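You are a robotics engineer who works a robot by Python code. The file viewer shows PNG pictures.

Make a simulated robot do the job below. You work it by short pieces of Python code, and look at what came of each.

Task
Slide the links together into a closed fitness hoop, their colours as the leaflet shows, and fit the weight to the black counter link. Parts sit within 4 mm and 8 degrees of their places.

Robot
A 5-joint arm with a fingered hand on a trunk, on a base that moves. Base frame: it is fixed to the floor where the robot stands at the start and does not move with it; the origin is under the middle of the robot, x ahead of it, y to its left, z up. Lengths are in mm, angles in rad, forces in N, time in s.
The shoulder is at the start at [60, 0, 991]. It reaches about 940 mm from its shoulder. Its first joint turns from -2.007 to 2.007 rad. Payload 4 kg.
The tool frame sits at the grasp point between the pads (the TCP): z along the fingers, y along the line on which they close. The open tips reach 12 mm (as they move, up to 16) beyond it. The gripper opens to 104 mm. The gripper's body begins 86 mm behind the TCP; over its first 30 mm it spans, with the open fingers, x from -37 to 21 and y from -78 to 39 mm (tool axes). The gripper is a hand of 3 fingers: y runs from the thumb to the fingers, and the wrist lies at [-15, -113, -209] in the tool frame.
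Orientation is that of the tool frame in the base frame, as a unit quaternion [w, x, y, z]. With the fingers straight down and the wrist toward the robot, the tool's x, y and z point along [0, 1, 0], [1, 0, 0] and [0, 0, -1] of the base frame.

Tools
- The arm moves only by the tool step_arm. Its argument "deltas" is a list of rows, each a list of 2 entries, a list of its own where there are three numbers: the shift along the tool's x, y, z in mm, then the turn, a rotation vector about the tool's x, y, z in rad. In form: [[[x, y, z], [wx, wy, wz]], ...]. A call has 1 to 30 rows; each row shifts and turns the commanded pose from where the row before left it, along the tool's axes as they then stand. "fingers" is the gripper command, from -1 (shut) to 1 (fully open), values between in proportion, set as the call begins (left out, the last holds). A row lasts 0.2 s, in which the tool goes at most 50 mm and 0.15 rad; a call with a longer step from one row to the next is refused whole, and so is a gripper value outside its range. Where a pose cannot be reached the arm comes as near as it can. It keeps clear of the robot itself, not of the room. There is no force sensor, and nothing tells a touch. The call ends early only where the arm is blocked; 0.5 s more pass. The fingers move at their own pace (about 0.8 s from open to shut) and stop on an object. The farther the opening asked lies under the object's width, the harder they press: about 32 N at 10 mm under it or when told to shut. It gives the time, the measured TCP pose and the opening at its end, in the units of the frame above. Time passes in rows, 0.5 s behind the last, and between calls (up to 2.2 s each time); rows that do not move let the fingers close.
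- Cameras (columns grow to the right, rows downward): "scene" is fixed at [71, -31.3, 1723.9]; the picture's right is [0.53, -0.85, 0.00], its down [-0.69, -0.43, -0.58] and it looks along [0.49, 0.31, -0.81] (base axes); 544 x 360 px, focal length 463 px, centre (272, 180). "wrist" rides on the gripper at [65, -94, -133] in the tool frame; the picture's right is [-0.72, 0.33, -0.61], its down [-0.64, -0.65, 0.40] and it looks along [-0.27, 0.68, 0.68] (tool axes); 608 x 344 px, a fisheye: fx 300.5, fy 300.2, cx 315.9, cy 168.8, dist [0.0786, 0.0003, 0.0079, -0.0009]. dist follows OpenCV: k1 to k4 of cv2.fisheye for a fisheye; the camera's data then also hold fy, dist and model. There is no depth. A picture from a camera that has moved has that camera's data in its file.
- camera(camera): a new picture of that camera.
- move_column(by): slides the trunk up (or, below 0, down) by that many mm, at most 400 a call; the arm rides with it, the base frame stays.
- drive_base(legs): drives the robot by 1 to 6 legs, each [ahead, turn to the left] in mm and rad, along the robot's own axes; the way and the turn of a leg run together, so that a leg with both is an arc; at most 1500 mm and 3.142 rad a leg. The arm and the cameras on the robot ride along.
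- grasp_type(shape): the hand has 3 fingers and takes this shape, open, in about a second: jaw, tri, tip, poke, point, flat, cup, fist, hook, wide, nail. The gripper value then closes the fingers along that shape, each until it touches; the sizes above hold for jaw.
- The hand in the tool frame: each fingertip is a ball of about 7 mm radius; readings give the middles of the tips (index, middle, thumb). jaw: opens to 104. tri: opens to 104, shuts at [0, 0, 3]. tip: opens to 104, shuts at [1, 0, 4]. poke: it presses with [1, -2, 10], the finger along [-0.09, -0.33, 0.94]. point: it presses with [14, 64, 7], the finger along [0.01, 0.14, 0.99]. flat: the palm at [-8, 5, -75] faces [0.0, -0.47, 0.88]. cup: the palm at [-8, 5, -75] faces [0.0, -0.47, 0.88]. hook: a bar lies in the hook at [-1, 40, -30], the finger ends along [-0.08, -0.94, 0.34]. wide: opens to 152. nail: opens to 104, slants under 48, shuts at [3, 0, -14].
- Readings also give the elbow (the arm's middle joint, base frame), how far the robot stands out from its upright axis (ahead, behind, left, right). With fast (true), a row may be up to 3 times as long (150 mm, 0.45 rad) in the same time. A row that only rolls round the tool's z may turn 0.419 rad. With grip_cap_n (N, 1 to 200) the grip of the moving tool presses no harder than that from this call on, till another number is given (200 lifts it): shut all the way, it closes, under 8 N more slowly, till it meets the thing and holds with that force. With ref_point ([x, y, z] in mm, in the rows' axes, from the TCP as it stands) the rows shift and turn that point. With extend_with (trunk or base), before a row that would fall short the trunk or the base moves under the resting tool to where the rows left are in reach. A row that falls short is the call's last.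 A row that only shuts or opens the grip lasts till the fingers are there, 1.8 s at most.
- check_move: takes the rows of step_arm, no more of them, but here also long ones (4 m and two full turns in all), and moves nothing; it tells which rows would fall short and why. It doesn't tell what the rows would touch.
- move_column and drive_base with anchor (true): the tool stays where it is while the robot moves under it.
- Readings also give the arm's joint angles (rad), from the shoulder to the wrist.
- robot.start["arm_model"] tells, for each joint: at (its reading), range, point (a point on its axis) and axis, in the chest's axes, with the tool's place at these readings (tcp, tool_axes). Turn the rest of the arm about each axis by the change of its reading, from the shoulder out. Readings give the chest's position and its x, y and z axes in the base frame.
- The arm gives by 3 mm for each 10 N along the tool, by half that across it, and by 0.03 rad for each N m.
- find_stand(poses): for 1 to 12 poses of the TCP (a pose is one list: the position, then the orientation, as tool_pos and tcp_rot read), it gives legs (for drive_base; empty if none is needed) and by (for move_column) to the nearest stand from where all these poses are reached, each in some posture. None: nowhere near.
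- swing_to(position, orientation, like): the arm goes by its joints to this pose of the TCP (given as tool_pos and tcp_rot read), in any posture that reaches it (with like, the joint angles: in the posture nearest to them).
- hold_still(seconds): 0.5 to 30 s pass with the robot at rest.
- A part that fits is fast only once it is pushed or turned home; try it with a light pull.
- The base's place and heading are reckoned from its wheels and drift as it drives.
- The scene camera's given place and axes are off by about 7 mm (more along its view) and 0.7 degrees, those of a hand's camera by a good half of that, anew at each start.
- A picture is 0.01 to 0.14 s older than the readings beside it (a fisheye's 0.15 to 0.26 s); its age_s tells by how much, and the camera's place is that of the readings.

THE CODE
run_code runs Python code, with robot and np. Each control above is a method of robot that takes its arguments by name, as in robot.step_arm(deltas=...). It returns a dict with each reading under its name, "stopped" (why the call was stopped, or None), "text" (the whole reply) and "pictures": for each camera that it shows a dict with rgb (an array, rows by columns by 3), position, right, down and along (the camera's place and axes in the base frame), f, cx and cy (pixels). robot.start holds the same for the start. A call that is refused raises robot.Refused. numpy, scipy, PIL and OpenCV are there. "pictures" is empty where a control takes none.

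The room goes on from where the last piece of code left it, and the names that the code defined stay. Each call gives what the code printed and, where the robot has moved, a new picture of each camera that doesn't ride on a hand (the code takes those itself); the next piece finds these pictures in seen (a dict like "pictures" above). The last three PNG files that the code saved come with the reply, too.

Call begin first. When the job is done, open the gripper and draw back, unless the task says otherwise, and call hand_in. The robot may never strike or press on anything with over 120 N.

Request:
begin()

```text
The code runs in /workdir/runs/start0.
time_s: 0.0
tool_pos: [682.9, 17.0, 1019.1]
tcp_rot: [-0.001, 0.707, 0.708, 0.0]
grip_width: 103.6
shape: jaw
fingertips: [[5.9, 57.7, 3.0], [-10.7, 59.4, 3.6], [0.4, -59.2, 2.1]]
joint angles: [-0.002, 0.375, 0.0, 1.482, 0.0, 0.639, 0.002]
elbow: [220.3, -0.1, 1295.4]
trunk travel left (down, up): [-504.0, 486.0]
robot x, y, heading: [-1.9, 0.7, 0.004]
stands out: [759.0, 286.0, 326.0, 326.0]
chest position: [-0.7, -1.0, 990.5]
chest axes: [[1.0, 0.0, 0.0], [0.0, 1.0, -0.0001], [0.0, 0.0001, 1.0]]
at 0 s; pictures: scene
```

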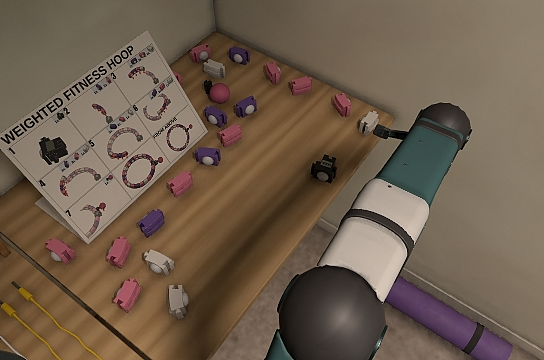

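```python
import pprint
from PIL import Image
s=robot.start
for k,v in s.items():
    if k!='pictures': print(k, v)
for k,p in s['pictures'].items():
    print(k,{a:b for a,b in p.items() if a!='rgb'})
r=robot.camera(camera='wrist')
print(r['text'])
p=r['pictures']['wrist']
print({a:b for a,b in p.items() if a!='rgb'})
Image.fromarray(p['rgb']).resize((1216,688),Image.LANCZOS).save('w.png')
Image.fromarray(s['pictures']['scene']['rgb']).resize((1632,1080),Image.LANCZOS).save('s.png')
```

```text
stopped None
text time_s: 0.0
tool_pos: [682.9, 17.0, 1019.1]
tcp_rot: [-0.001, 0.707, 0.708, 0.0]
grip_width: 103.6
shape: jaw
fingertips: [[5.9, 57.7, 3.0], [-10.7, 59.4, 3.6], [0.4, -59.2, 2.1]]
joint angles: [-0.002, 0.375, 0.0, 1.482, 0.0, 0.639, 0.002]
elbow: [220.3, -0.1, 1295.4]
trunk travel left (down, up): [-504.0, 486.0]
robot x, y, heading: [-1.9, 0.7, 0.004]
stands out: [759.0, 286.0, 326.0, 326.0]
chest position: [-0.7, -1.0, 990.5]
chest axes: [[1.0, 0.0, 0.0], [0.0, 1.0, -0.0001], [0.0, 0.0001, 1.0]]
time_s 0.0
tool_pos [682.9, 17.0, 1019.1]
tcp_rot [-0.001, 0.707, 0.708, 0.0]
grip_width 103.6
shape jaw
fingertips [[5.9, 57.7, 3.0], [-10.7, 59.4, 3.6], [0.4, -59.2, 2.1]]
joint angles [-0.002, 0.375, 0.0, 1.482, 0.0, 0.639, 0.002]
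elbow [220.3, -0.1, 1295.4]
trunk travel left (down, up) [-504.0, 486.0]
robot x, y, heading [-1.9, 0.7, 0.004]
stands out [759.0, 286.0, 326.0, 326.0]
chest position [-0.7, -1.0, 990.5]
chest axes [[1.0, 0.0, 0.0], [0.0, 1.0, -0.0001], [0.0, 0.0001, 1.0]]
arm_model {'at': [-0.00244, 0.37525, 0.0, 1.48248, 0.0, 0.63809, 0.00209], 'range': [[-1.95477, 1.95477], [-0.31416, 2.70526], [0.0, 0.0], [0.03491, 2.56563], [0.0, 0.0], [-2.00713, 2.00713], [-3.00197, 3.00197]], 'point': [[60.0, -0.1, -99.9], [60.0, -0.1, 0.1], [97.3, 0.0, 94.8], [219.1, 0.3, 302.1], [338.5, 0.6, 305.9], [569.8, 1.2, 237.6], [612.0, 1.3, 181.7]], 'axis': [[0.0, 0.0001, -1.0], [-0.0025, 1.0, 0.0001], [0.0, 0.0, 0.0], [-0.0025, 1.0, 0.0001], [0.0, 0.0, 0.0], [-0.0025, 1.0, 0.0001], [0.6018, 0.0016, -0.7986]], 'slides': [False, False, False, False, False, False, False], 'tcp': [683.3, 16.7, 28.4], 'tool_axes': [[-0.0008, 1.0, 0.0014], [1.0, 0.0008, 0.0], [0.0, 0.0014, -1.0]]}
scene {'position': array([  71. ,  -31.3, 1723.9]), 'right': array([ 0.5316, -0.847 ,  0.    ]), 'down': array([-0.6885, -0.4321, -0.5825]), 'along': array([ 0.4934,  0.3096, -0.8128]), 'f': 462.9, 'cx': 272.0, 'cy': 180.0, 'age_s': 0.034}
wrist {'position': array([ 588. ,   80.4, 1152.4]), 'right': array([ 0.3277, -0.7195,  0.6122]), 'down': array([-0.6508, -0.6417, -0.4057]), 'along': array([ 0.6848, -0.2655, -0.6786]), 'f': 300.5, 'cx': 315.9, 'cy': 168.8, 'fy': 300.2, 'dist': array([ 0.0786,  0.0003,  0.0079, -0.0009]), 'model': 'fisheye', 'age_s': 0.213}
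taken
{'position': array([ 588. ,   80.4, 1152.4]), 'right': array([ 0.3277, -0.7195,  0.6122]), 'down': array([-0.6508, -0.6417, -0.4057]), 'along': array([ 0.6848, -0.2655, -0.6786]), 'f': 300.5, 'cx': 315.9, 'cy': 168.8, 'fy': 300.2, 'dist': array([ 0.0786,  0.0003,  0.0079, -0.0009]), 'model': 'fisheye', 'age_s': 0.213}
at 0 s; pictures: w.png, s.png
```

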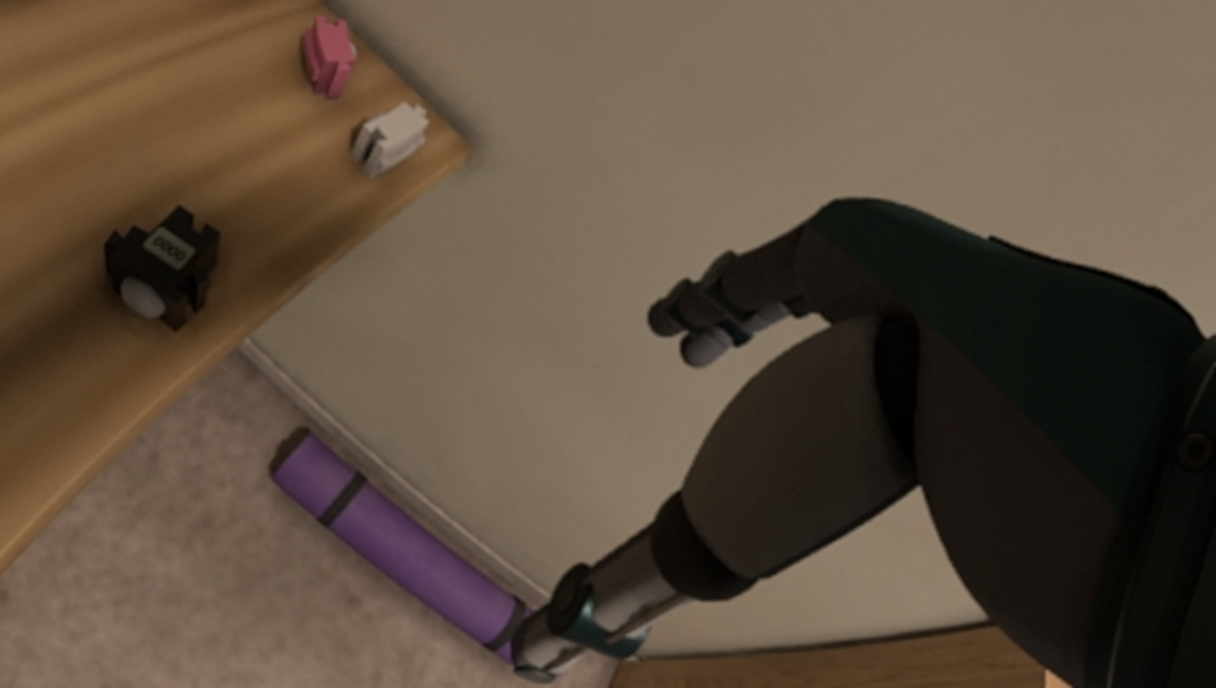

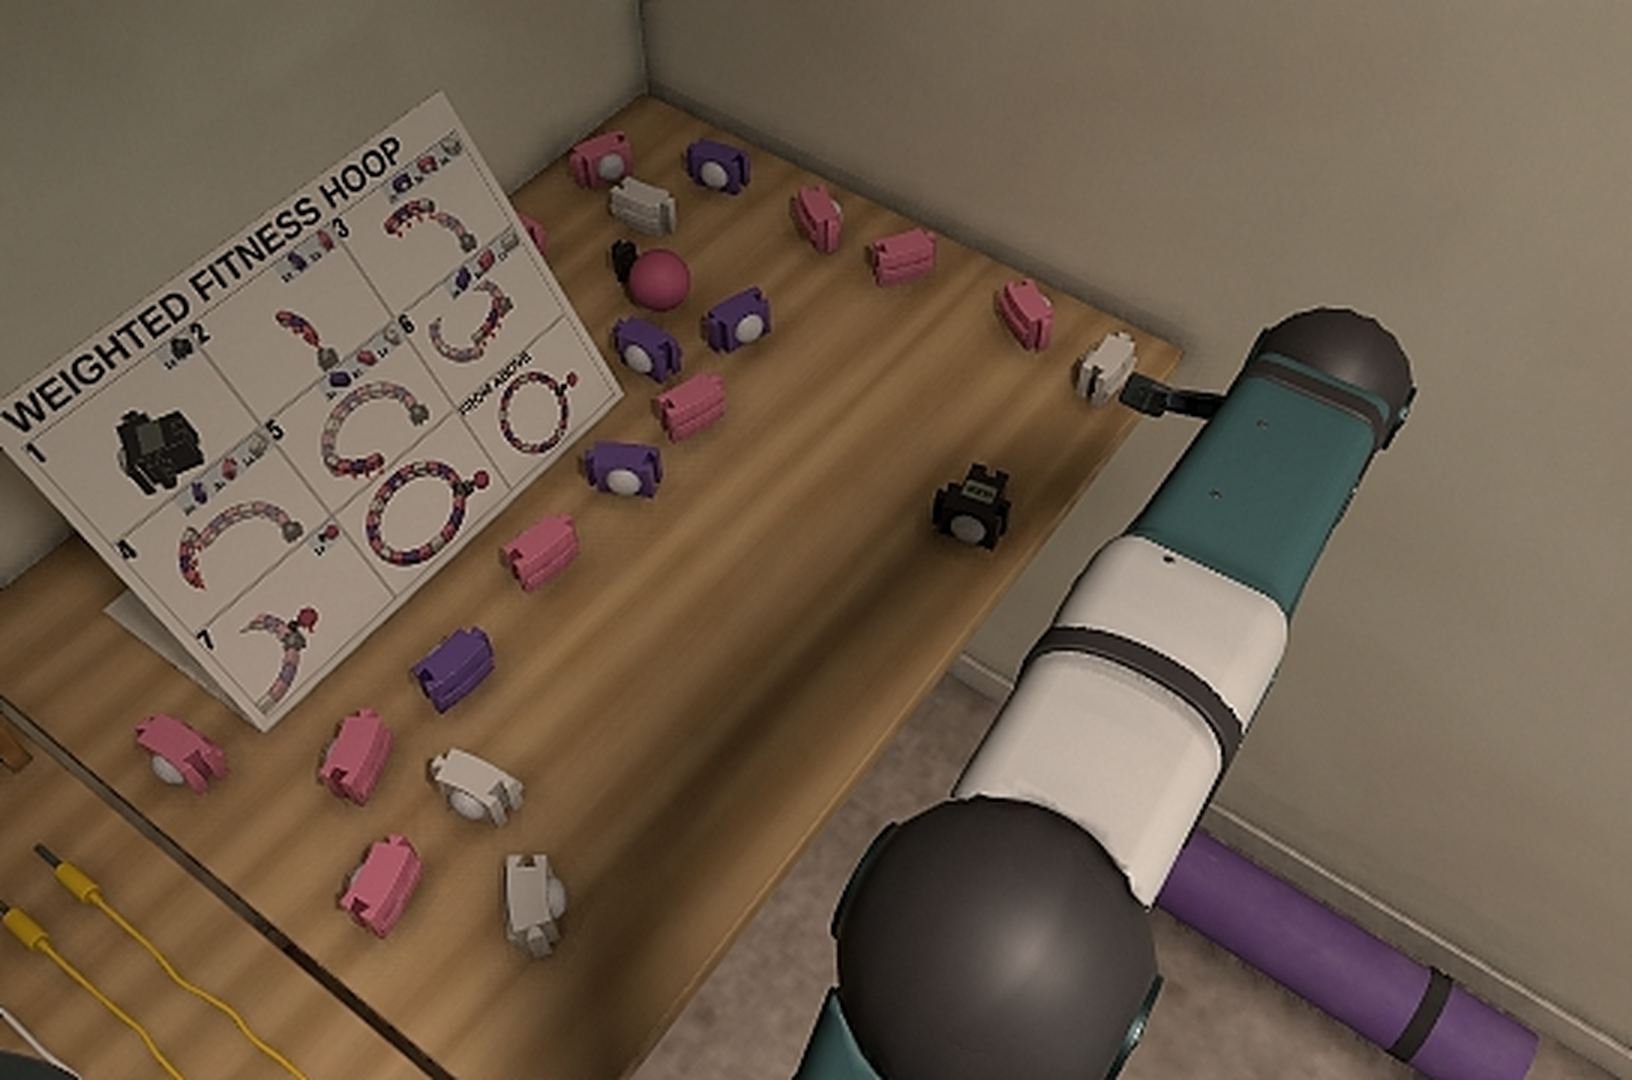

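```python
import time, cv2, os
from scipy.spatial.transform import Rotation as Rot
from scipy.optimize import least_squares
np.set_printoptions(precision=3, suppress=True, linewidth=150)
def camR(p): return np.array([p['right'],p['down'],p['along']]).T
def ray(p,uv):
    uv=np.atleast_2d(np.array(uv,float))
    if p.get('model')=='fisheye':
        x=(uv[:,0]-p['cx'])/p['f']; y=(uv[:,1]-p['cy'])/p['fy']
        td=np.hypot(x,y); th=td.copy(); k=p['dist']
        for i in range(15):
            f=th*(1+k[0]*th**2+k[1]*th**4+k[2]*th**6+k[3]*th**8)-td
            df=1+3*k[0]*th**2+5*k[1]*th**4+7*k[2]*th**6+9*k[3]*th**8
            th=th-f/df
        s=np.sin(th)/np.maximum(td,1e-9)
        d=np.stack([x*s,y*s,np.cos(th)],1)
    else:
        d=np.stack([(uv[:,0]-p['cx'])/p['f'],(uv[:,1]-p['cy'])/p['f'],np.ones(len(uv))],1)
        d/=np.linalg.norm(d,axis=1)[:,None]
    return d@camR(p).T
def proj(p,X):
    X=np.atleast_2d(np.array(X,float))
    c=(X-p['position'])@camR(p)
    if p.get('model')=='fisheye':
        r=np.hypot(c[:,0],c[:,1]); th=np.arctan2(r,c[:,2]); k=p['dist']
        td=th*(1+k[0]*th**2+k[1]*th**4+k[2]*th**6+k[3]*th**8)
        s=td/np.maximum(r,1e-9)
        return np.stack([p['cx']+p['f']*c[:,0]*s,p['cy']+p['fy']*c[:,1]*s],1)
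    return np.stack([p['cx']+p['f']*c[:,0]/c[:,2],p['cy']+p['f']*c[:,1]/c[:,2]],1)
def onz(p,uv,z):
    d=ray(p,uv); t=(z-p['position'][2])/d[:,2]
    return p['position']+d*t[:,None]
def tri(obs):
    A=np.zeros((3,3)); b=np.zeros(3)
    for p,uv in obs:
        d=ray(p,uv)[0]; M=np.eye(3)-np.outer(d,d); A+=M; b+=M@p['position']
    X=np.linalg.solve(A,b)
    return X,[ (proj(p,X)[0]-uv) for p,uv in obs]
S0=robot.start['pictures']['scene']; W0=p
print(tri([(S0,(980/3-.33,490/3-.33)),(W0,(170/2-.25,248/2-.25))]))
print(tri([(S0,(1183/3-.33,353/3-.33)),(W0,(471/2-.25,150/2-.25))]))
print(os.getcwd(), os.cpu_count())
```

```text
(array([728.481, 223.236, 827.297]), [array([0.43, 0.48]), array([-0.582, -1.283])])
(array([980.711, 150.933, 803.937]), [array([-0.369,  0.156]), array([ 0.672, -0.059])])
/workdir/runs/start0 2
at 0 s; pictures: none, as the robot has not moved
```

```python
def topview(p,z,x0,x1,y0,y1,res=1.0,grid=100,gain=1.3):
    # picture: right = +x, up = +y
    xs=np.arange(x0,x1,res); ys=np.arange(y1,y0,-res)
    X,Y=np.meshgrid(xs,ys)
    uv=proj(p,np.stack([X.ravel(),Y.ravel(),np.full(X.size,z)],1)).astype(np.float32)
    im=cv2.remap(p['rgb'],uv[:,0].reshape(X.shape),uv[:,1].reshape(X.shape),cv2.INTER_CUBIC)
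    im=np.clip(im*gain,0,255).astype(np.uint8)
    if grid:
        for x in np.arange(np.ceil(x0/grid)*grid,x1,grid):
            c=int(round((x-x0)/res)); im[:,c]=(im[:,c]*0.6+np.array([0,255,255])*0.4); cv2.putText(im,str(int(x)),(c+2,12),0,0.4,(255,255,0),1)
        for y in np.arange(np.ceil(y0/grid)*grid+(grid if y0%grid==0 else 0),y1,grid):
            c=int(round((y1-y)/res)); im[c,:]=(im[c,:]*0.6+np.array([0,255,255])*0.4); cv2.putText(im,str(int(y)),(2,c-2),0,0.4,(255,255,0),1)
    return im
def save(im,name): Image.fromarray(im).save(name)
save(topview(S0,795,-100,1100,0,950,1.0),'t.png')
```

```text
at 0 s; pictures: t.png
```

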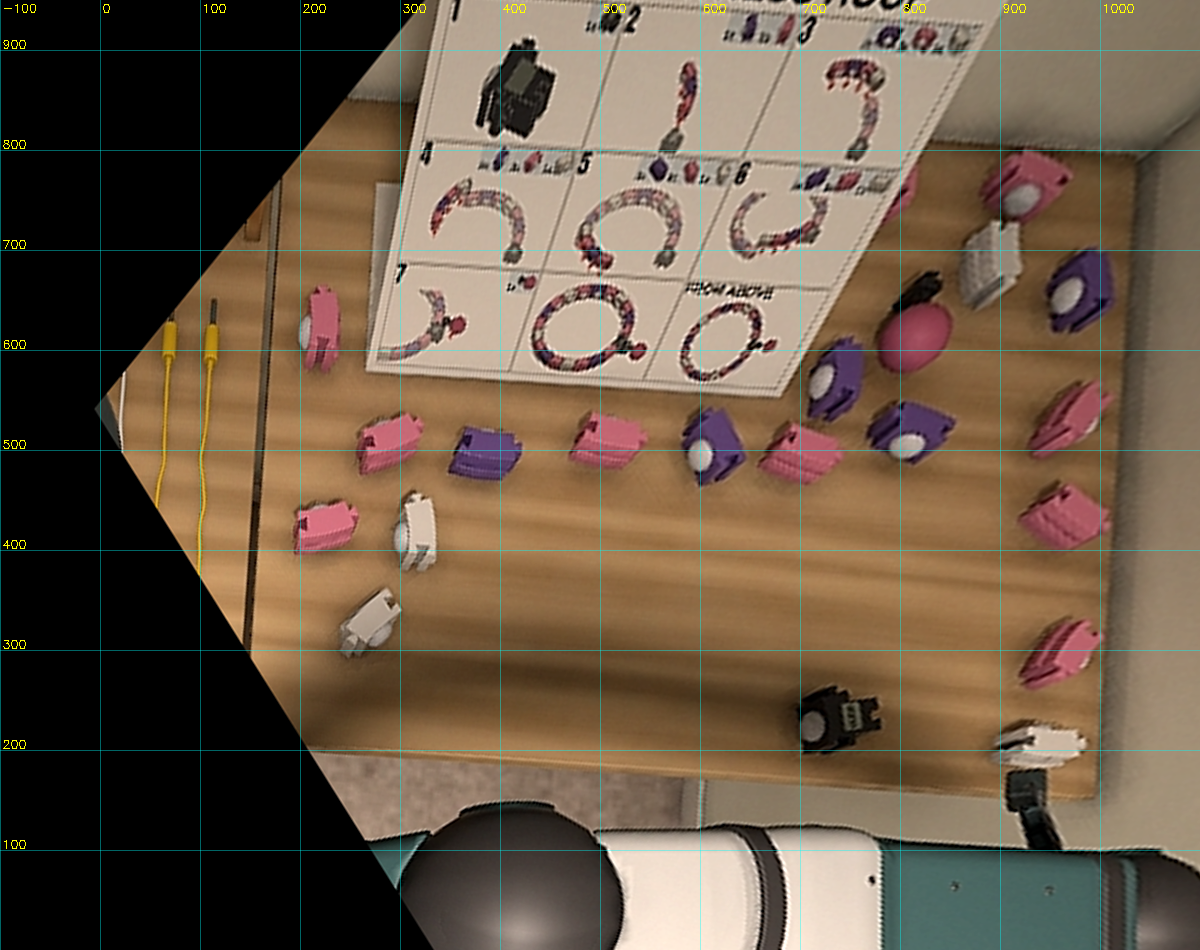

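```python
AM=robot.start['arm_model']
JI=[0,1,3,5,6]
AT=np.array(AM['at'])[JI]; PT=np.array(AM['point'])[JI]; AX=np.array(AM['axis'])[JI]; AX=AX/np.linalg.norm(AX,axis=1)[:,None]
RNG=np.array(AM['range'])[JI]
def q2R(q): return Rot.from_quat([q[1],q[2],q[3],q[0]]).as_matrix()
def R2q(R):
    q=Rot.from_matrix(R).as_quat(); return [float(q[3]),float(q[0]),float(q[1]),float(q[2])]
def mk(R,p):
    T=np.eye(4); T[:3,:3]=R; T[:3,3]=p; return T
def inv(T): return mk(T[:3,:3].T,-T[:3,:3].T@T[:3,3])
def rv(v): return Rot.from_rotvec(v).as_matrix()
def Rz(a): return rv([0,0,a])
T0=mk(Rot.from_matrix(np.array(AM['tool_axes']).T).as_matrix(),AM['tcp'])
def fkc(q):
    T=np.eye(4)
    for i in range(5):
        R=rv(AX[i]*(q[i]-AT[i])); T=T@mk(R,PT[i]-R@PT[i])
    return T@T0
def chest(r): return mk(Rot.from_matrix(np.array(r['chest axes']).T).as_matrix(),r['chest position'])
def tool(r): return mk(q2R(r['tcp_rot']),r['tool_pos'])
def jq(r): return np.array(r['joint angles'])[JI]
r0=robot.start
print(chest(r0)@fkc(jq(r0)),tool(r0))
A_T=T0[:3,:3].T@AX[4]; print('roll axis in tool',A_T, 'wrist in tool', (inv(T0)@np.r_[PT[3],1]))
print(robot.check_move(deltas=[[[0,0,-50],[0,0,0]]])['text'])
print(robot.check_move(deltas=[[[50,0,0],[0,0,0]]])['text'])
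print(robot.check_move(deltas=[[[0,0,0],[0,0,0.3]]])['text'])
print(robot.check_move(deltas=[[[0,0,0],[0,0,0.03]]]))
```

```text
[[  -0.       1.      -0.     682.54 ]
 [   1.       0.       0.001   15.425]
 [   0.001   -0.      -1.    1019.173]
 [   0.       0.       0.       1.   ]] [[  -0.001    1.      -0.001  682.9  ]
 [   1.       0.001    0.001   17.   ]
 [   0.001   -0.001   -1.    1019.1  ]
 [   0.       0.       0.       1.   ]]
roll axis in tool [0.    0.602 0.799] wrist in tool [ -15.116 -113.512 -209.221    1.   ]
every row is in reach
fingertips at the last pose, as now bent (base frame): [[741.0, 23.0, 1066.0], [742.0, 6.0, 1065.0], [624.0, 17.0, 1067.0]]
would fall short: row 1 (row 1: the arm can't take that pose from this posture; short by 12.0 mm and 0.035 rad; no clear posture reaches the last pose from here; with extend_with the robot looks for a place from which the rows are in reach)
fingertips at the last pose, as now bent (base frame): [[741.0, 73.0, 1016.0], [742.0, 56.0, 1015.0], [624.0, 67.0, 1017.0]]
would fall short: row 1 (row 1: the arm can't take that pose from this posture; short by 2.0 mm and 0.279 rad; no clear posture reaches the last pose from here; it does with the tool turned by [0.244, -0.471, 0.0] rad about the base axes; with extend_with the robot looks for a place from which the rows are in reach)
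fingertips at the last pose, as now bent (base frame): [[741.0, 5.0, 1016.0], [736.0, -11.0, 1015.0], [627.0, 34.0, 1017.0]]
{'stopped': None, 'text': 'every row is in reach\nfingertips at the last pose, as now bent (base frame): [[741.0, 21.0, 1016.0], [742.0, 4.0, 1015.0], [624.0, 18.0, 1017.0]]', 'every row is in reach': '', 'fingertips at the last pose, as now bent (base frame)': [[741.0, 21.0, 1016.0], [742.0, 4.0, 1015.0], [624.0, 18.0, 1017.0]], 'pictures': {}}
at 0 s; pictures: scene
```

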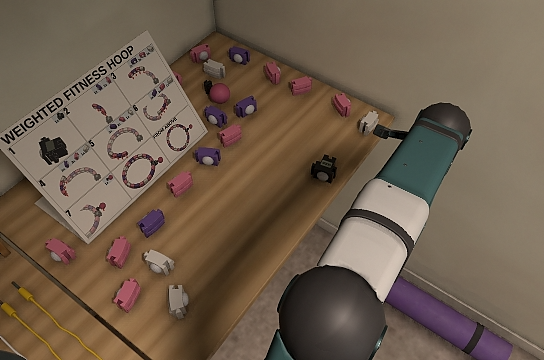

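```python
LOG=[]
cur=dict(robot.start)
def upd(r):
    global cur
    if 'tool_pos' in r:
        cur=r; LOG.append({k:v for k,v in r.items() if k not in('pictures','text')})
    if r.get('stopped'): print('STOPPED:',r['stopped'])
    return r
def ik(p,th,ro,C=None,q0=None):
    C=chest(cur) if C is None else C
    pc=(inv(C)@np.r_[p,1])[:3]
    if q0 is None: q0=np.array([-np.arctan2(pc[1],pc[0]-60),0.6,1.4])
    def full(x): return np.array([x[0],x[1],x[2],np.pi-th-x[1]-x[2],ro])
    s=least_squares(lambda x:fkc(full(x))[:3,3]-pc,q0[:3],method='lm')
    q=full(s.x)
    ok=np.linalg.norm(s.fun)<0.05 and np.all(q>RNG[:,0]) and np.all(q<RNG[:,1])
    return q,ok
def rows_from(Ts,Tstart):
    rows=[]; Tp=Tstart
    for T in Ts:
        D=inv(Tp)@T
        rows.append([[float(x) for x in D[:3,3]],[float(x) for x in Rot.from_matrix(D[:3,:3]).as_rotvec()]]); Tp=T
    return rows
def state(r=None):
    r=cur if r is None else r
    q=jq(r); return np.array(r['tool_pos']),np.pi-q[1]-q[2]-q[3],q[4]
def jmove(q1,step=35,astep=0.1,fingers=None,show=True):
    C=chest(cur); q0=jq(cur)
    n=1
    while True:
        Ts=[C@fkc(q0+(q1-q0)*i/n) for i in range(1,n+1)]
        rows=rows_from(Ts,tool(cur))
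        if max(np.linalg.norm(r[0]) for r in rows)<=step and max(np.linalg.norm(r[1]) for r in rows)<=astep: break
        n+=1
    for i in range(0,n,30):
        kw={} if fingers is None else dict(fingers=fingers)
        r=upd(robot.step_arm(deltas=rows[i:i+30],**kw))
        if r['stopped']: break
    if show: print('n',n,'err',np.array(cur['tool_pos'])-Ts[-1][:3,3],Rot.from_matrix(Ts[-1][:3,:3].T@tool(cur)[:3,:3]).as_rotvec())
    return r
q,ok=ik([560,17,1120],0.8,0); print(q,ok)
r=jmove(q); print(r['text']); print(r['pictures'].keys())
```

```text
[-0.006 -0.108  1.847  0.602  0.   ] True
n 5 err [-1.1 -0.1 -0.2] [-0.007  0.002  0.005]
time_s: 1.6
tool_pos: [558.9, 16.9, 1119.8]
tcp_rot: [0.056, 0.704, 0.705, 0.058]
grip_width: 103.6
shape: jaw
fingertips: [[5.9, 57.7, 3.0], [-10.7, 59.4, 3.6], [0.4, -59.2, 2.1]]
joint angles: [-0.005, -0.115, 0.0, 1.857, 0.0, 0.593, 0.002]
elbow: [57.1, -1.9, 1333.5]
joints allow a turn about the tool's z of: [0.0, 0.0]
trunk travel left (down, up): [-504.0, 486.0]
robot x, y, heading: [-1.9, 0.7, 0.004]
stands out: [632.0, 286.0, 326.0, 326.0]
chest position: [-0.4, -1.0, 990.5]
chest axes: [[1.0, 0.0, -0.0002], [0.0, 1.0, -0.0001], [0.0002, 0.0001, 1.0]]
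dict_keys([])
at 2 s; pictures: scene
```

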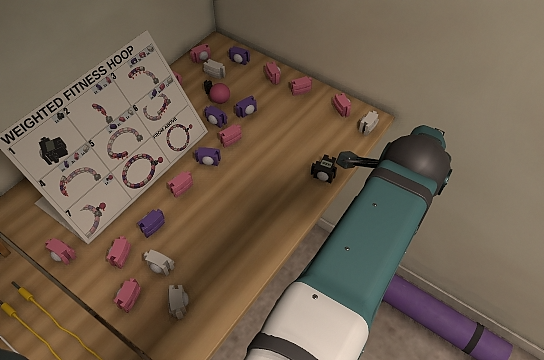

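```python
print(onz(W0,[(305,343),(240,290),(150,215),(120,172)],0))
PICS={}
def wp(name=None):
    r=robot.camera(camera='wrist'); p=r['pictures']['wrist']; p['r']=cur
    if name: PICS[name]=p
    return p
def sp(name=None):
    r=robot.camera(camera='scene'); p=r['pictures']['scene']; p['r']=cur
    if name: PICS[name]=p
    return p
def up(im,s=2,gain=1.4):
    return np.clip(cv2.resize(im,None,fx=s,fy=s,interpolation=cv2.INTER_CUBIC)*gain,0,255).astype(np.uint8)
ims=[]
for a in [0,35,70,105]:
    q=jq(cur); q[0]=-np.radians(a); jmove(q)
    ims.append(wp('look%d'%a)['rgb'])
save(up(np.vstack([np.hstack(ims[:2]),np.hstack(ims[2:])]),1.5),'w.png')
```

```text
[[ 897.797 -692.899    0.   ]
 [ 948.421 -313.625    0.   ]
 [ 978.222  142.817    0.   ]
 [1033.269  338.463    0.   ]]
n 1 err [0.335 1.329 1.066] [ 0.002 -0.001 -0.002]
n 9 err [ 0.089 -3.62  -2.3  ] [ 0.001 -0.005  0.004]
n 9 err [ 0.257 -0.864  2.07 ] [-0.003  0.001  0.002]
n 9 err [-1.051 -1.534  1.677] [-0.003  0.001 -0.004]
at 9 s; pictures: scene, w.png
```

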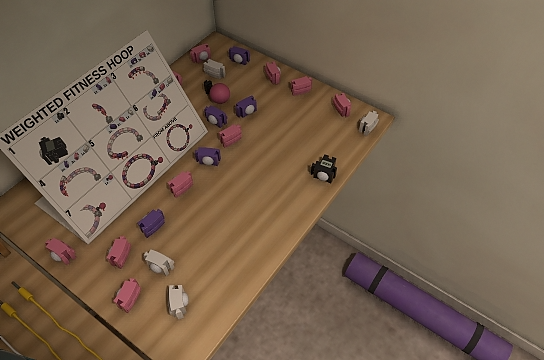

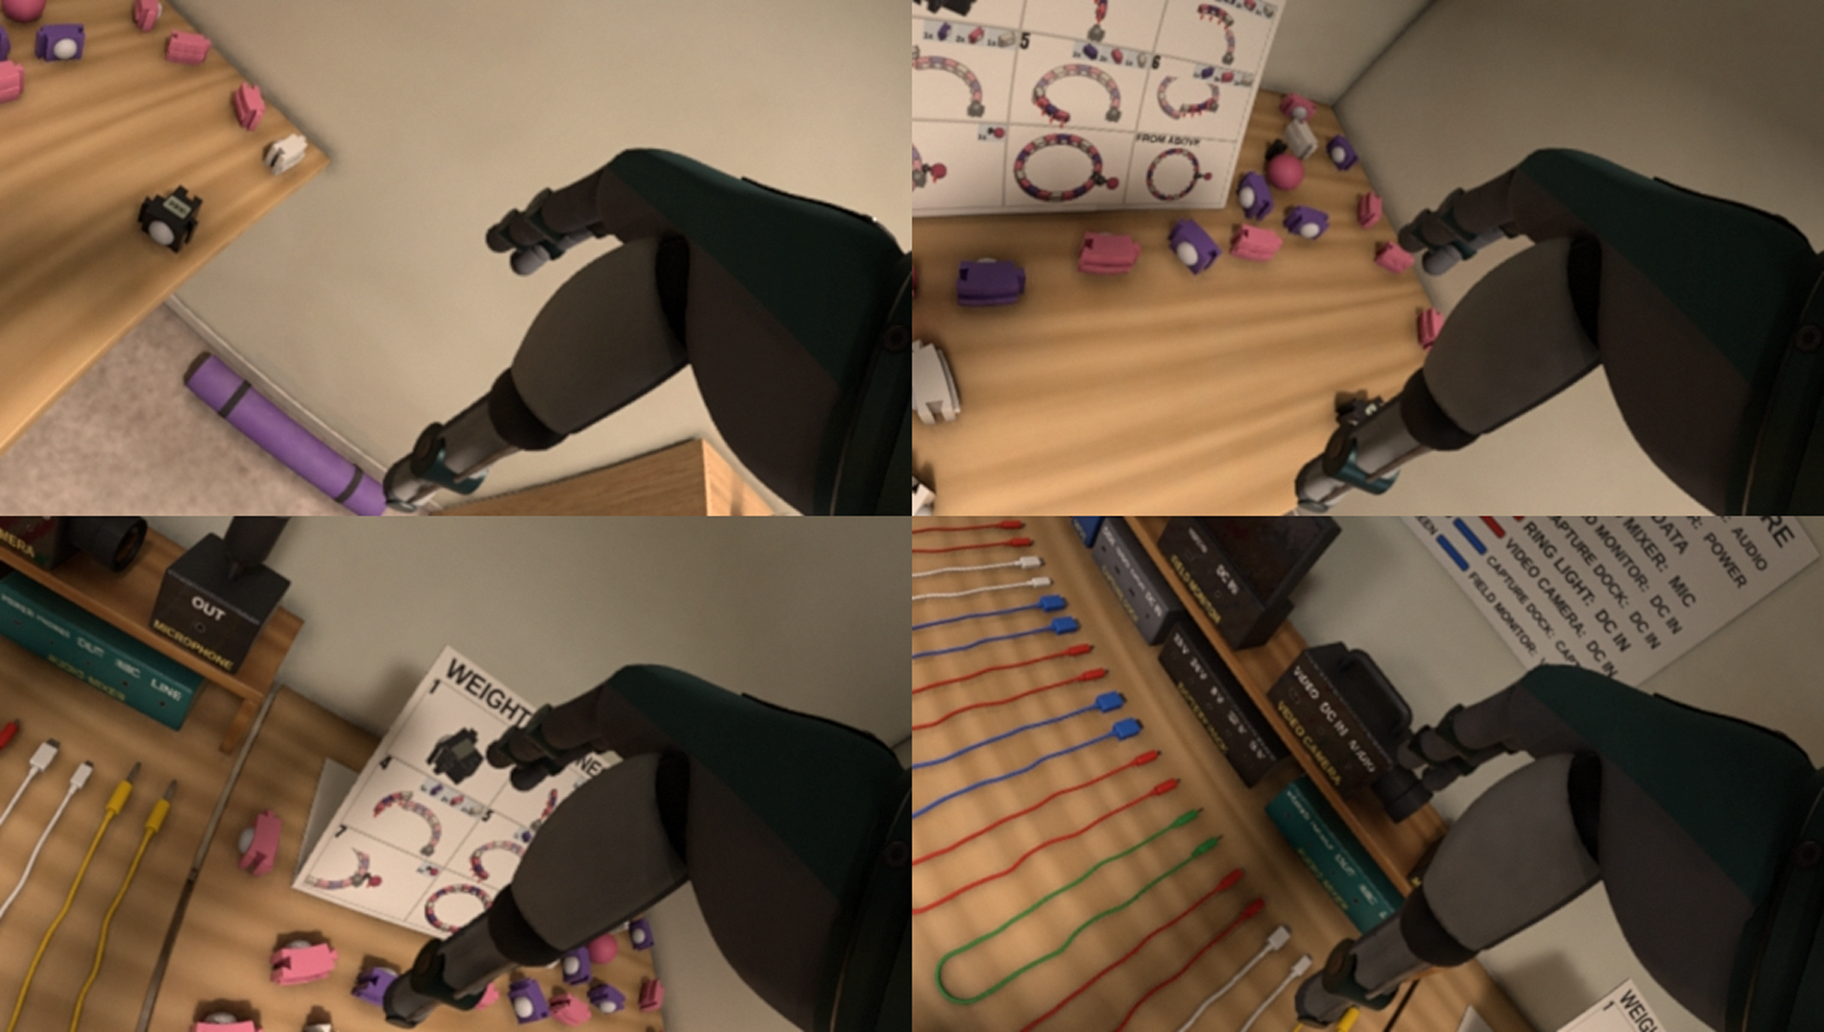

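```python
S1=seen['scene']
f3=lambda u,v:((u+.5)/3-.5,(v+.5)/3-.5)
f15=lambda u,v:((u+.5)/1.5-.5,(v+.5)/1.5-.5)
BL,e=tri([(S1,f3(264,731)),(PICS['look70'],f15(292,886-516))]);print(BL,e)
BR,e=tri([(S1,f3(623,398)),(PICS['look35'],f15(1226-912,207))]);print(BR,e)
# top right from scene with the right-angle constraint
ex=(BR-BL)/np.linalg.norm(BR-BL)
def onplane(p,uv,P,n):
    d=ray(p,uv); t=((P-p['position'])@n)/(d@n); return p['position']+d*t[:,None]
print(onplane(S1,[f3(442,91)],BR,ex), onplane(PICS['look70'],[f15(447,646-516)],BL,ex))
# '1' digit, black link in panel 1
print(tri([(S1,f3(36,452)),(PICS['look70'],f15(437,686-516))]))
print(tri([(S1,f3(204,640)),(PICS['look70'],f15(340,834-516))]))
print(tri([(S1,f3(105,609)),(PICS['look70'],f15(326,758-516))]))
print(tri([(S1,f3(1183,353)),(PICS['look0'],f15(329,161))]))
print(tri([(S1,f3(648,95)),(PICS['look35'],f15(1333-912,105))]))
```

```text
[272.995 611.751 744.637] [array([-0.575,  1.569]), array([ 2.172, -0.131])]
[685.781 569.228 778.711] [array([-2.267, -0.995]), array([1.298, 2.932])]
[[ 673.561  682.095 1067.607]] [[ 259.999  730.888 1050.749]]
(array([ 289.657,  733.668, 1000.939]), [array([-3.646, -0.105]), array([1.335, 4.068])])
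(array([290.541, 656.413, 820.94 ]), [array([-0.006,  1.069]), array([ 1.362, -0.515])])
(array([300.85 , 868.358, 680.957]), [array([-1.584, -0.068]), array([0.452, 1.477])])
(array([994.076, 151.885, 791.195]), [array([0.279, 0.21 ]), array([-0.185, -0.377])])
(array([1024.774,  792.41 ,  802.345]), [array([-3.515, -0.687]), array([2.079, 2.973])])
at 9 s; pictures: none, as the robot has not moved
```

```python
p=PICS['look35']
TC=inv(tool(p['r']))@mk(camR(p),p['position']); print(TC)
for n in ['look0','look70','look105']:
    p=PICS[n]; print((inv(tool(p['r']))@mk(camR(p),p['position']))[:3].ravel())
WI={k:p[k] for k in ['f','fy','cx','cy','dist','model']}
def camat(Tt,TCx=None):
    T=Tt@(TC if TCx is None else TCx); d=dict(WI); d.update(position=T[:3,3],right=T[:3,0],down=T[:3,1],along=T[:3,2]); return d
# hand as spheres in the tool frame
HS=np.array([[6,59,3,10],[-11,59,4,10],[0,-60,2,10],[0,60,-30,22],[0,40,-70,30],[0,-55,-40,18],[0,-40,-85,30],[-5,-10,-100,40],[-10,-50,-130,42],[-15,-80,-165,45],[-15,-113,-209,60],[65,-94,-133,30],[30,-100,-160,25]],float)
L_BL=np.array([268,586,790.]); L_BR=np.array([684,559,790.]); lex=(L_BR-L_BL)/np.linalg.norm(L_BR-L_BL)
L_TR=onplane(S1,[f3(442,91)],L_BR,lex)[0]; ley=(L_TR-L_BR); LH=np.linalg.norm(ley); ley/=LH; ln=np.cross(lex,ley); LW=np.linalg.norm(L_BR-L_BL)
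print(L_TR,LH,LW,ln)
def d_leaf(P):
    d=P-L_BL; u=d@lex; v=d@ley; w=d@ln
    return np.sqrt((u-np.clip(u,0,LW))**2+(v-np.clip(v,0,LH))**2+w**2)*np.where((w<0)&(u>0)&(u<LW)&(v<LH),-1,1)
def clear(Tt):
    P=HS[:,:3]@Tt[:3,:3].T+Tt[:3,3]
    return np.r_[d_leaf(P)-HS[:,3], P[:,2]-HS[:,3]-845, (985+0.06*(P[:,1]-150))-P[:,0]-HS[:,3], (855-0.06*P[:,0])-P[:,1]-HS[:,3]]
def viewplan(X,dirn,dist,px=(190,140),minc=30,C=None,tries=12,clr=None):
    clr=clear if clr is None else clr
    C=chest(cur) if C is None else C
    dirn=np.array(dirn,float); dirn/=np.linalg.norm(dirn)
    def res(q):
        T=C@fkc(q); c=camat(T)
        v=X-c['position']; d=np.linalg.norm(v)
        return np.r_[(proj(c,X)[0]-px)/25,(d-dist)/10,(v/d-dirn)*5,np.minimum(clr(T)-minc,0)/2,q[4]*0.3]
    best=None; rng=np.random.default_rng(0)
    pc=(inv(C)@np.r_[X,1])[:3]
    for i in range(tries):
        q0=np.clip(np.array([-np.arctan2(pc[1],pc[0]-60),0.4,1.4,0.5,0])+rng.normal(size=5)*[.2,.3,.3,.5,.8],RNG[:,0]+.06,RNG[:,1]-.06)
        s=least_squares(res,q0,bounds=(RNG[:,0]+.05,RNG[:,1]-.05))
        if best is None or s.cost<best.cost: best=s
    q=best.x; T=C@fkc(q); c=camat(T); v=X-c['position']
    print('cost %.2f'%best.cost,'q',q,'tcp',T[:3,3],'px',proj(c,X)[0],'d %.0f'%np.linalg.norm(v),'ang %.0f'%np.degrees(np.arccos(v@dirn/np.linalg.norm(v))),'clr %.0f'%clr(T).min())
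    return q
def LP(u,v): return L_BL+lex*u*LW+ley*v*LH
VQ={}
for nm,(u,v) in dict(p7=(1/6,.15),p8=(.5,.15),p9=(5/6,.15),p4=(1/6,.45),p5=(.5,.45),p6=(5/6,.45),p1=(1/6,.75),p2=(.5,.75),p3=(5/6,.75)).items():
    print(nm); VQ[nm]=viewplan(LP(u,v),-ln,180,tries=5)
```

```text
[[  -0.719   -0.642   -0.268   65.455]
 [   0.327   -0.652    0.684  -93.24 ]
 [  -0.614    0.404    0.679 -133.383]
 [   0.       0.       0.       1.   ]]
[  -0.719   -0.642   -0.268   63.7      0.327   -0.652    0.684  -94.897   -0.614    0.404    0.678 -132.341]
[  -0.72    -0.64    -0.269   65.509    0.326   -0.653    0.684  -93.957   -0.613    0.405    0.679 -132.842]
[  -0.718   -0.642   -0.269   64.23     0.326   -0.652    0.685  -95.45    -0.615    0.404    0.677 -132.508]
[ 693.523  705.729 1045.865] 295.1049138426699 416.8752811093505 [-0.056 -0.865  0.498]
p7
cost 3.40 q [-1.049  0.521  2.023 -0.777 -0.753] tcp [397.611 560.835 913.324] px [154.513 120.785] d 192 ang 19 clr 30
p8
cost 4.11 q [-0.88   0.656  1.754 -0.615 -0.797] tcp [531.277 546.585 910.655] px [161.824 113.99 ] d 188 ang 26 clr 30
p9
cost 5.10 q [-0.737  0.868  1.306 -0.302 -0.792] tcp [669.101 533.076 907.584] px [165.373 109.984] d 187 ang 31 clr 30
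p4
cost 2.12 q [-1.003  0.527  1.893 -0.577 -0.027] tcp [414.407 581.765 925.741] px [165.143 136.504] d 187 ang 19 clr 30
p5
cost 2.39 q [-0.834  0.675  1.508 -0.06   0.186] tcp [538.34  558.678 907.912] px [168.456 132.985] d 184 ang 22 clr 30
p6
cost 3.31 q [-0.705  0.967  0.94   0.342  0.272] tcp [662.076 543.969 900.233] px [172.198 132.082] d 180 ang 28 clr 30
p1
cost 1.96 q [-1.176  0.573  1.288  0.093 -1.183] tcp [ 381.33   703.144 1076.527] px [160.981 126.586] d 179 ang 17 clr 30
p2
cost 2.16 q [-0.866  0.673  1.336  0.18   0.545] tcp [525.451 595.535 961.155] px [166.533 136.519] d 186 ang 20 clr 30
p3
cost 2.94 q [-0.75   0.968  0.82   0.481  0.754] tcp [639.187 587.642 949.635] px [171.499 140.926] d 180 ang 27 clr 33
at 9 s; pictures: none, as the robot has not moved
```

```python
def pathclr(q0,q1,clr=None):
    clr=clear if clr is None else clr
    C=chest(cur); return min(clr(C@fkc(q0+(q1-q0)*t)).min() for t in np.linspace(0,1,30))
def leafview(p,u0,u1,v0,v1,res=0.25,gain=1.3):
    us=np.arange(u0*LW,u1*LW,res); vs=np.arange(v1*LH,v0*LH,-res); U,V=np.meshgrid(us,vs)
    X=L_BL+U.reshape(-1,1)*lex+V.reshape(-1,1)*ley
    uv=proj(p,X).astype(np.float32)
    im=cv2.remap(p['rgb'],uv[:,0].reshape(U.shape),uv[:,1].reshape(U.shape),cv2.INTER_CUBIC)
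    return np.clip(im*gain,0,255).astype(np.uint8)
qa=jq(cur).copy(); qa[0]=-1.0
print(pathclr(jq(cur),qa),pathclr(qa,VQ['p7']),pathclr(VQ['p7'],VQ['p8']),pathclr(VQ['p8'],VQ['p9']))
jmove(qa)
qm=0.5*(qa+VQ['p7']); jmove(qm)
p=wp('pm'); save(up(p['rgb']),'w.png')
```

```text
215.28926591399596 29.585776312641592 25.59145173596957 23.98600663700254
n 12 err [-0.927  2.15  -1.639] [ 0.004  0.005 -0.   ]
n 6 err [0.676 1.033 1.256] [-0.002 -0.004 -0.001]
at 14 s; pictures: scene, w.png
```

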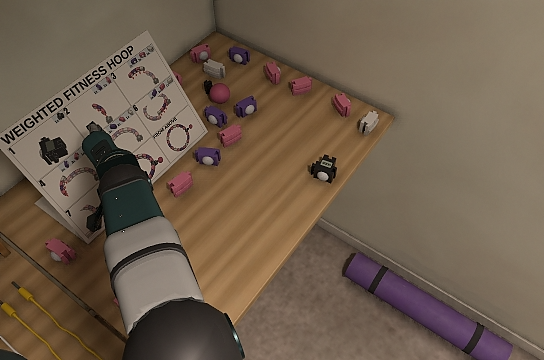

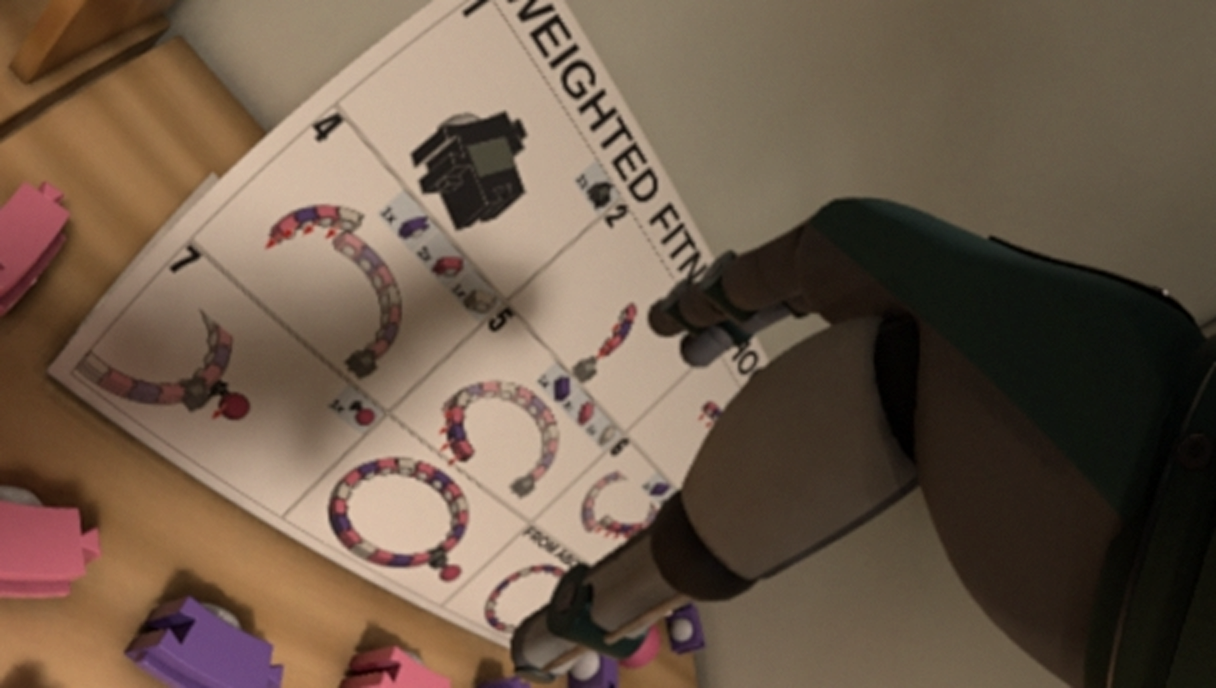

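```python
print(proj(PICS['pm'],[L_BL,LP(0,1)])*2, tri([(S1,f3(264,731)),(PICS['pm'],(48/2-.25,372/2-.25))]))
print(tri([(S1,f3(36,452)),(PICS['pm'],(478/2-.25,10/2-.25))]), (tri([(S1,f3(36,452)),(PICS['pm'],(478/2-.25,10/2-.25))])[0]-L_BL)@ln)
for nm in ['p7','p8','p9']:
    jmove(VQ[nm],step=25); upd(robot.hold_still(seconds=0.5)); p=wp(nm)
    print(cur['tool_pos'],(inv(tool(p['r']))@mk(camR(p),p['position']))[:3,3])
a=np.hstack([leafview(PICS['p7'],0,.36,0,.33),leafview(PICS['p8'],.33,.67,0,.33),leafview(PICS['p9'],.64,1,0,.33)])
save(a,'l.png'); save(up(PICS['p9']['rgb']),'w.png')
```

```text
[[ 46.309 366.945]
 [543.309 -52.319]] (array([268.69 , 585.385, 787.975]), [array([ 0.248, -0.42 ]), array([-1.1  , -0.483])])
(array([ 288.496,  721.129, 1006.339]), [array([-1.16,  1.15]), array([2.358, 2.313])]) -10.274208653083774
n 6 err [-0.903 -1.435 -0.585] [ 0.003 -0.002 -0.003]
[396.9, 559.5, 912.7] [  65.537  -94.676 -132.383]
n 6 err [-0.269  1.315 -0.702] [-0.001  0.003  0.001]
[530.9, 547.8, 910.3] [  64.594  -95.429 -133.099]
n 6 err [ 1.008 -0.176 -1.017] [ 0.005  0.    -0.006]
[670.1, 532.9, 906.6] [  65.571  -94.675 -134.389]
at 20 s; pictures: scene, l.png, w.png
```

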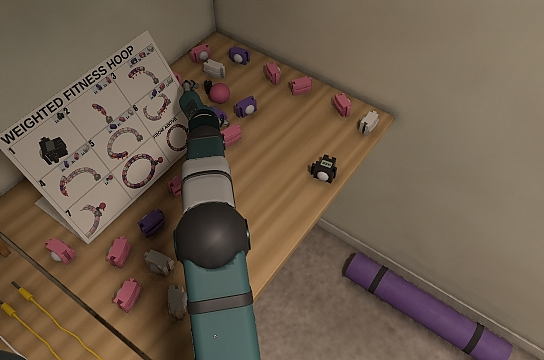

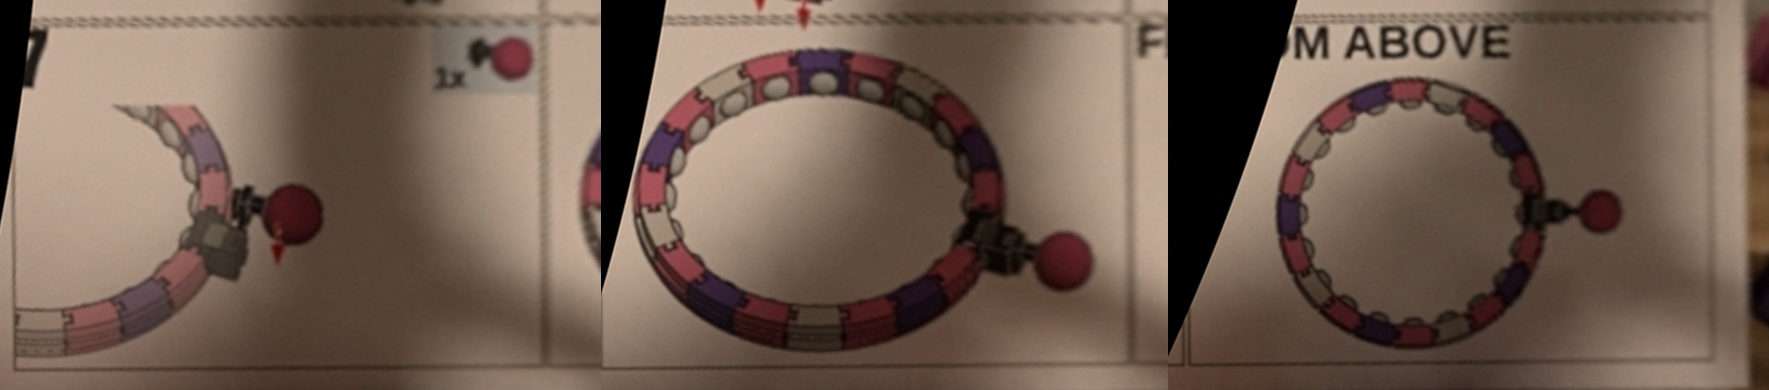

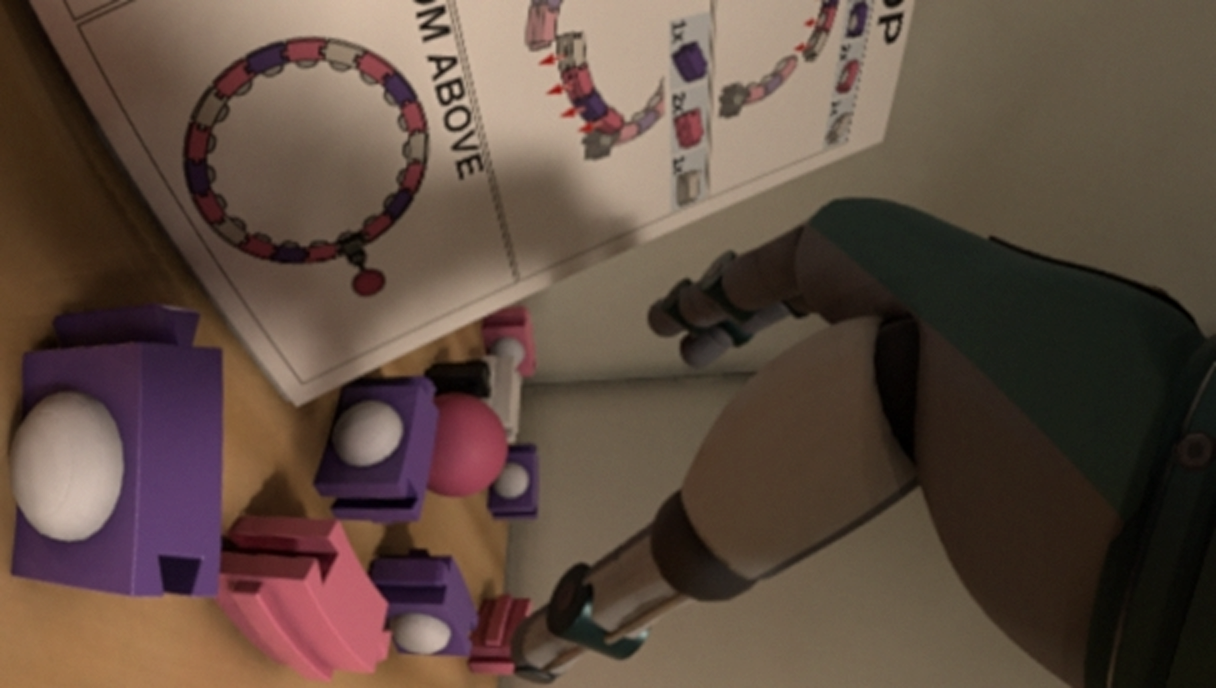

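```python
def backoff(q,d=40):
    C=chest(cur); T=C@fkc(q); qq,ok=ik(T[:3,3]+np.array([-0.4,-0.7,0.6])*d,np.pi-q[1]-q[2]-q[3],q[4],q0=q); return qq
def safe_j(q1,minc=20):
    q0=jq(cur)
    if pathclr(q0,q1)>minc: return jmove(q1,step=30)
    for d in (40,80,120):
        a,b=backoff(q0,d),backoff(q1,d)
        if min(pathclr(q0,a),pathclr(a,b),pathclr(b,q1))>minc:
            jmove(a,step=30);jmove(b,step=30);return jmove(q1,step=30)
    raise Exception('no path')
for nm in ['p6','p3','p2','p5','p4']:
    safe_j(VQ[nm]); upd(robot.hold_still(seconds=0.5)); p=wp(nm)
a=np.hstack([leafview(PICS['p4'],0,.36,.3,.62),leafview(PICS['p5'],.33,.67,.3,.62),leafview(PICS['p6'],.64,1,.3,.62)])
b=np.hstack([leafview(PICS['pm'],0,.36,.6,.92),leafview(PICS['p2'],.33,.67,.6,.92),leafview(PICS['p3'],.64,1,.6,.92)])
save(np.vstack([b,a]),'l.png'); save(up(PICS['p4']['rgb']),'w.png')
```

```text
n 2 err [ 0.06  -0.822 -1.421] [-0.001  0.003  0.001]
n 12 err [1.046 0.437 1.014] [-0.002  0.005  0.004]
n 2 err [-0.558  1.031  1.099] [ 0.    -0.002 -0.006]
n 5 err [ 1.021 -0.442 -0.307] [ 0.003 -0.002  0.002]
n 5 err [-1.648 -0.235  0.198] [-0.001  0.003 -0.001]
n 4 err [-1.232 -1.578 -1.359] [-0.001  0.001  0.003]
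n 5 err [1.4   0.035 0.601] [ 0.003 -0.001  0.004]
at 33 s; pictures: scene, l.png, w.png
```

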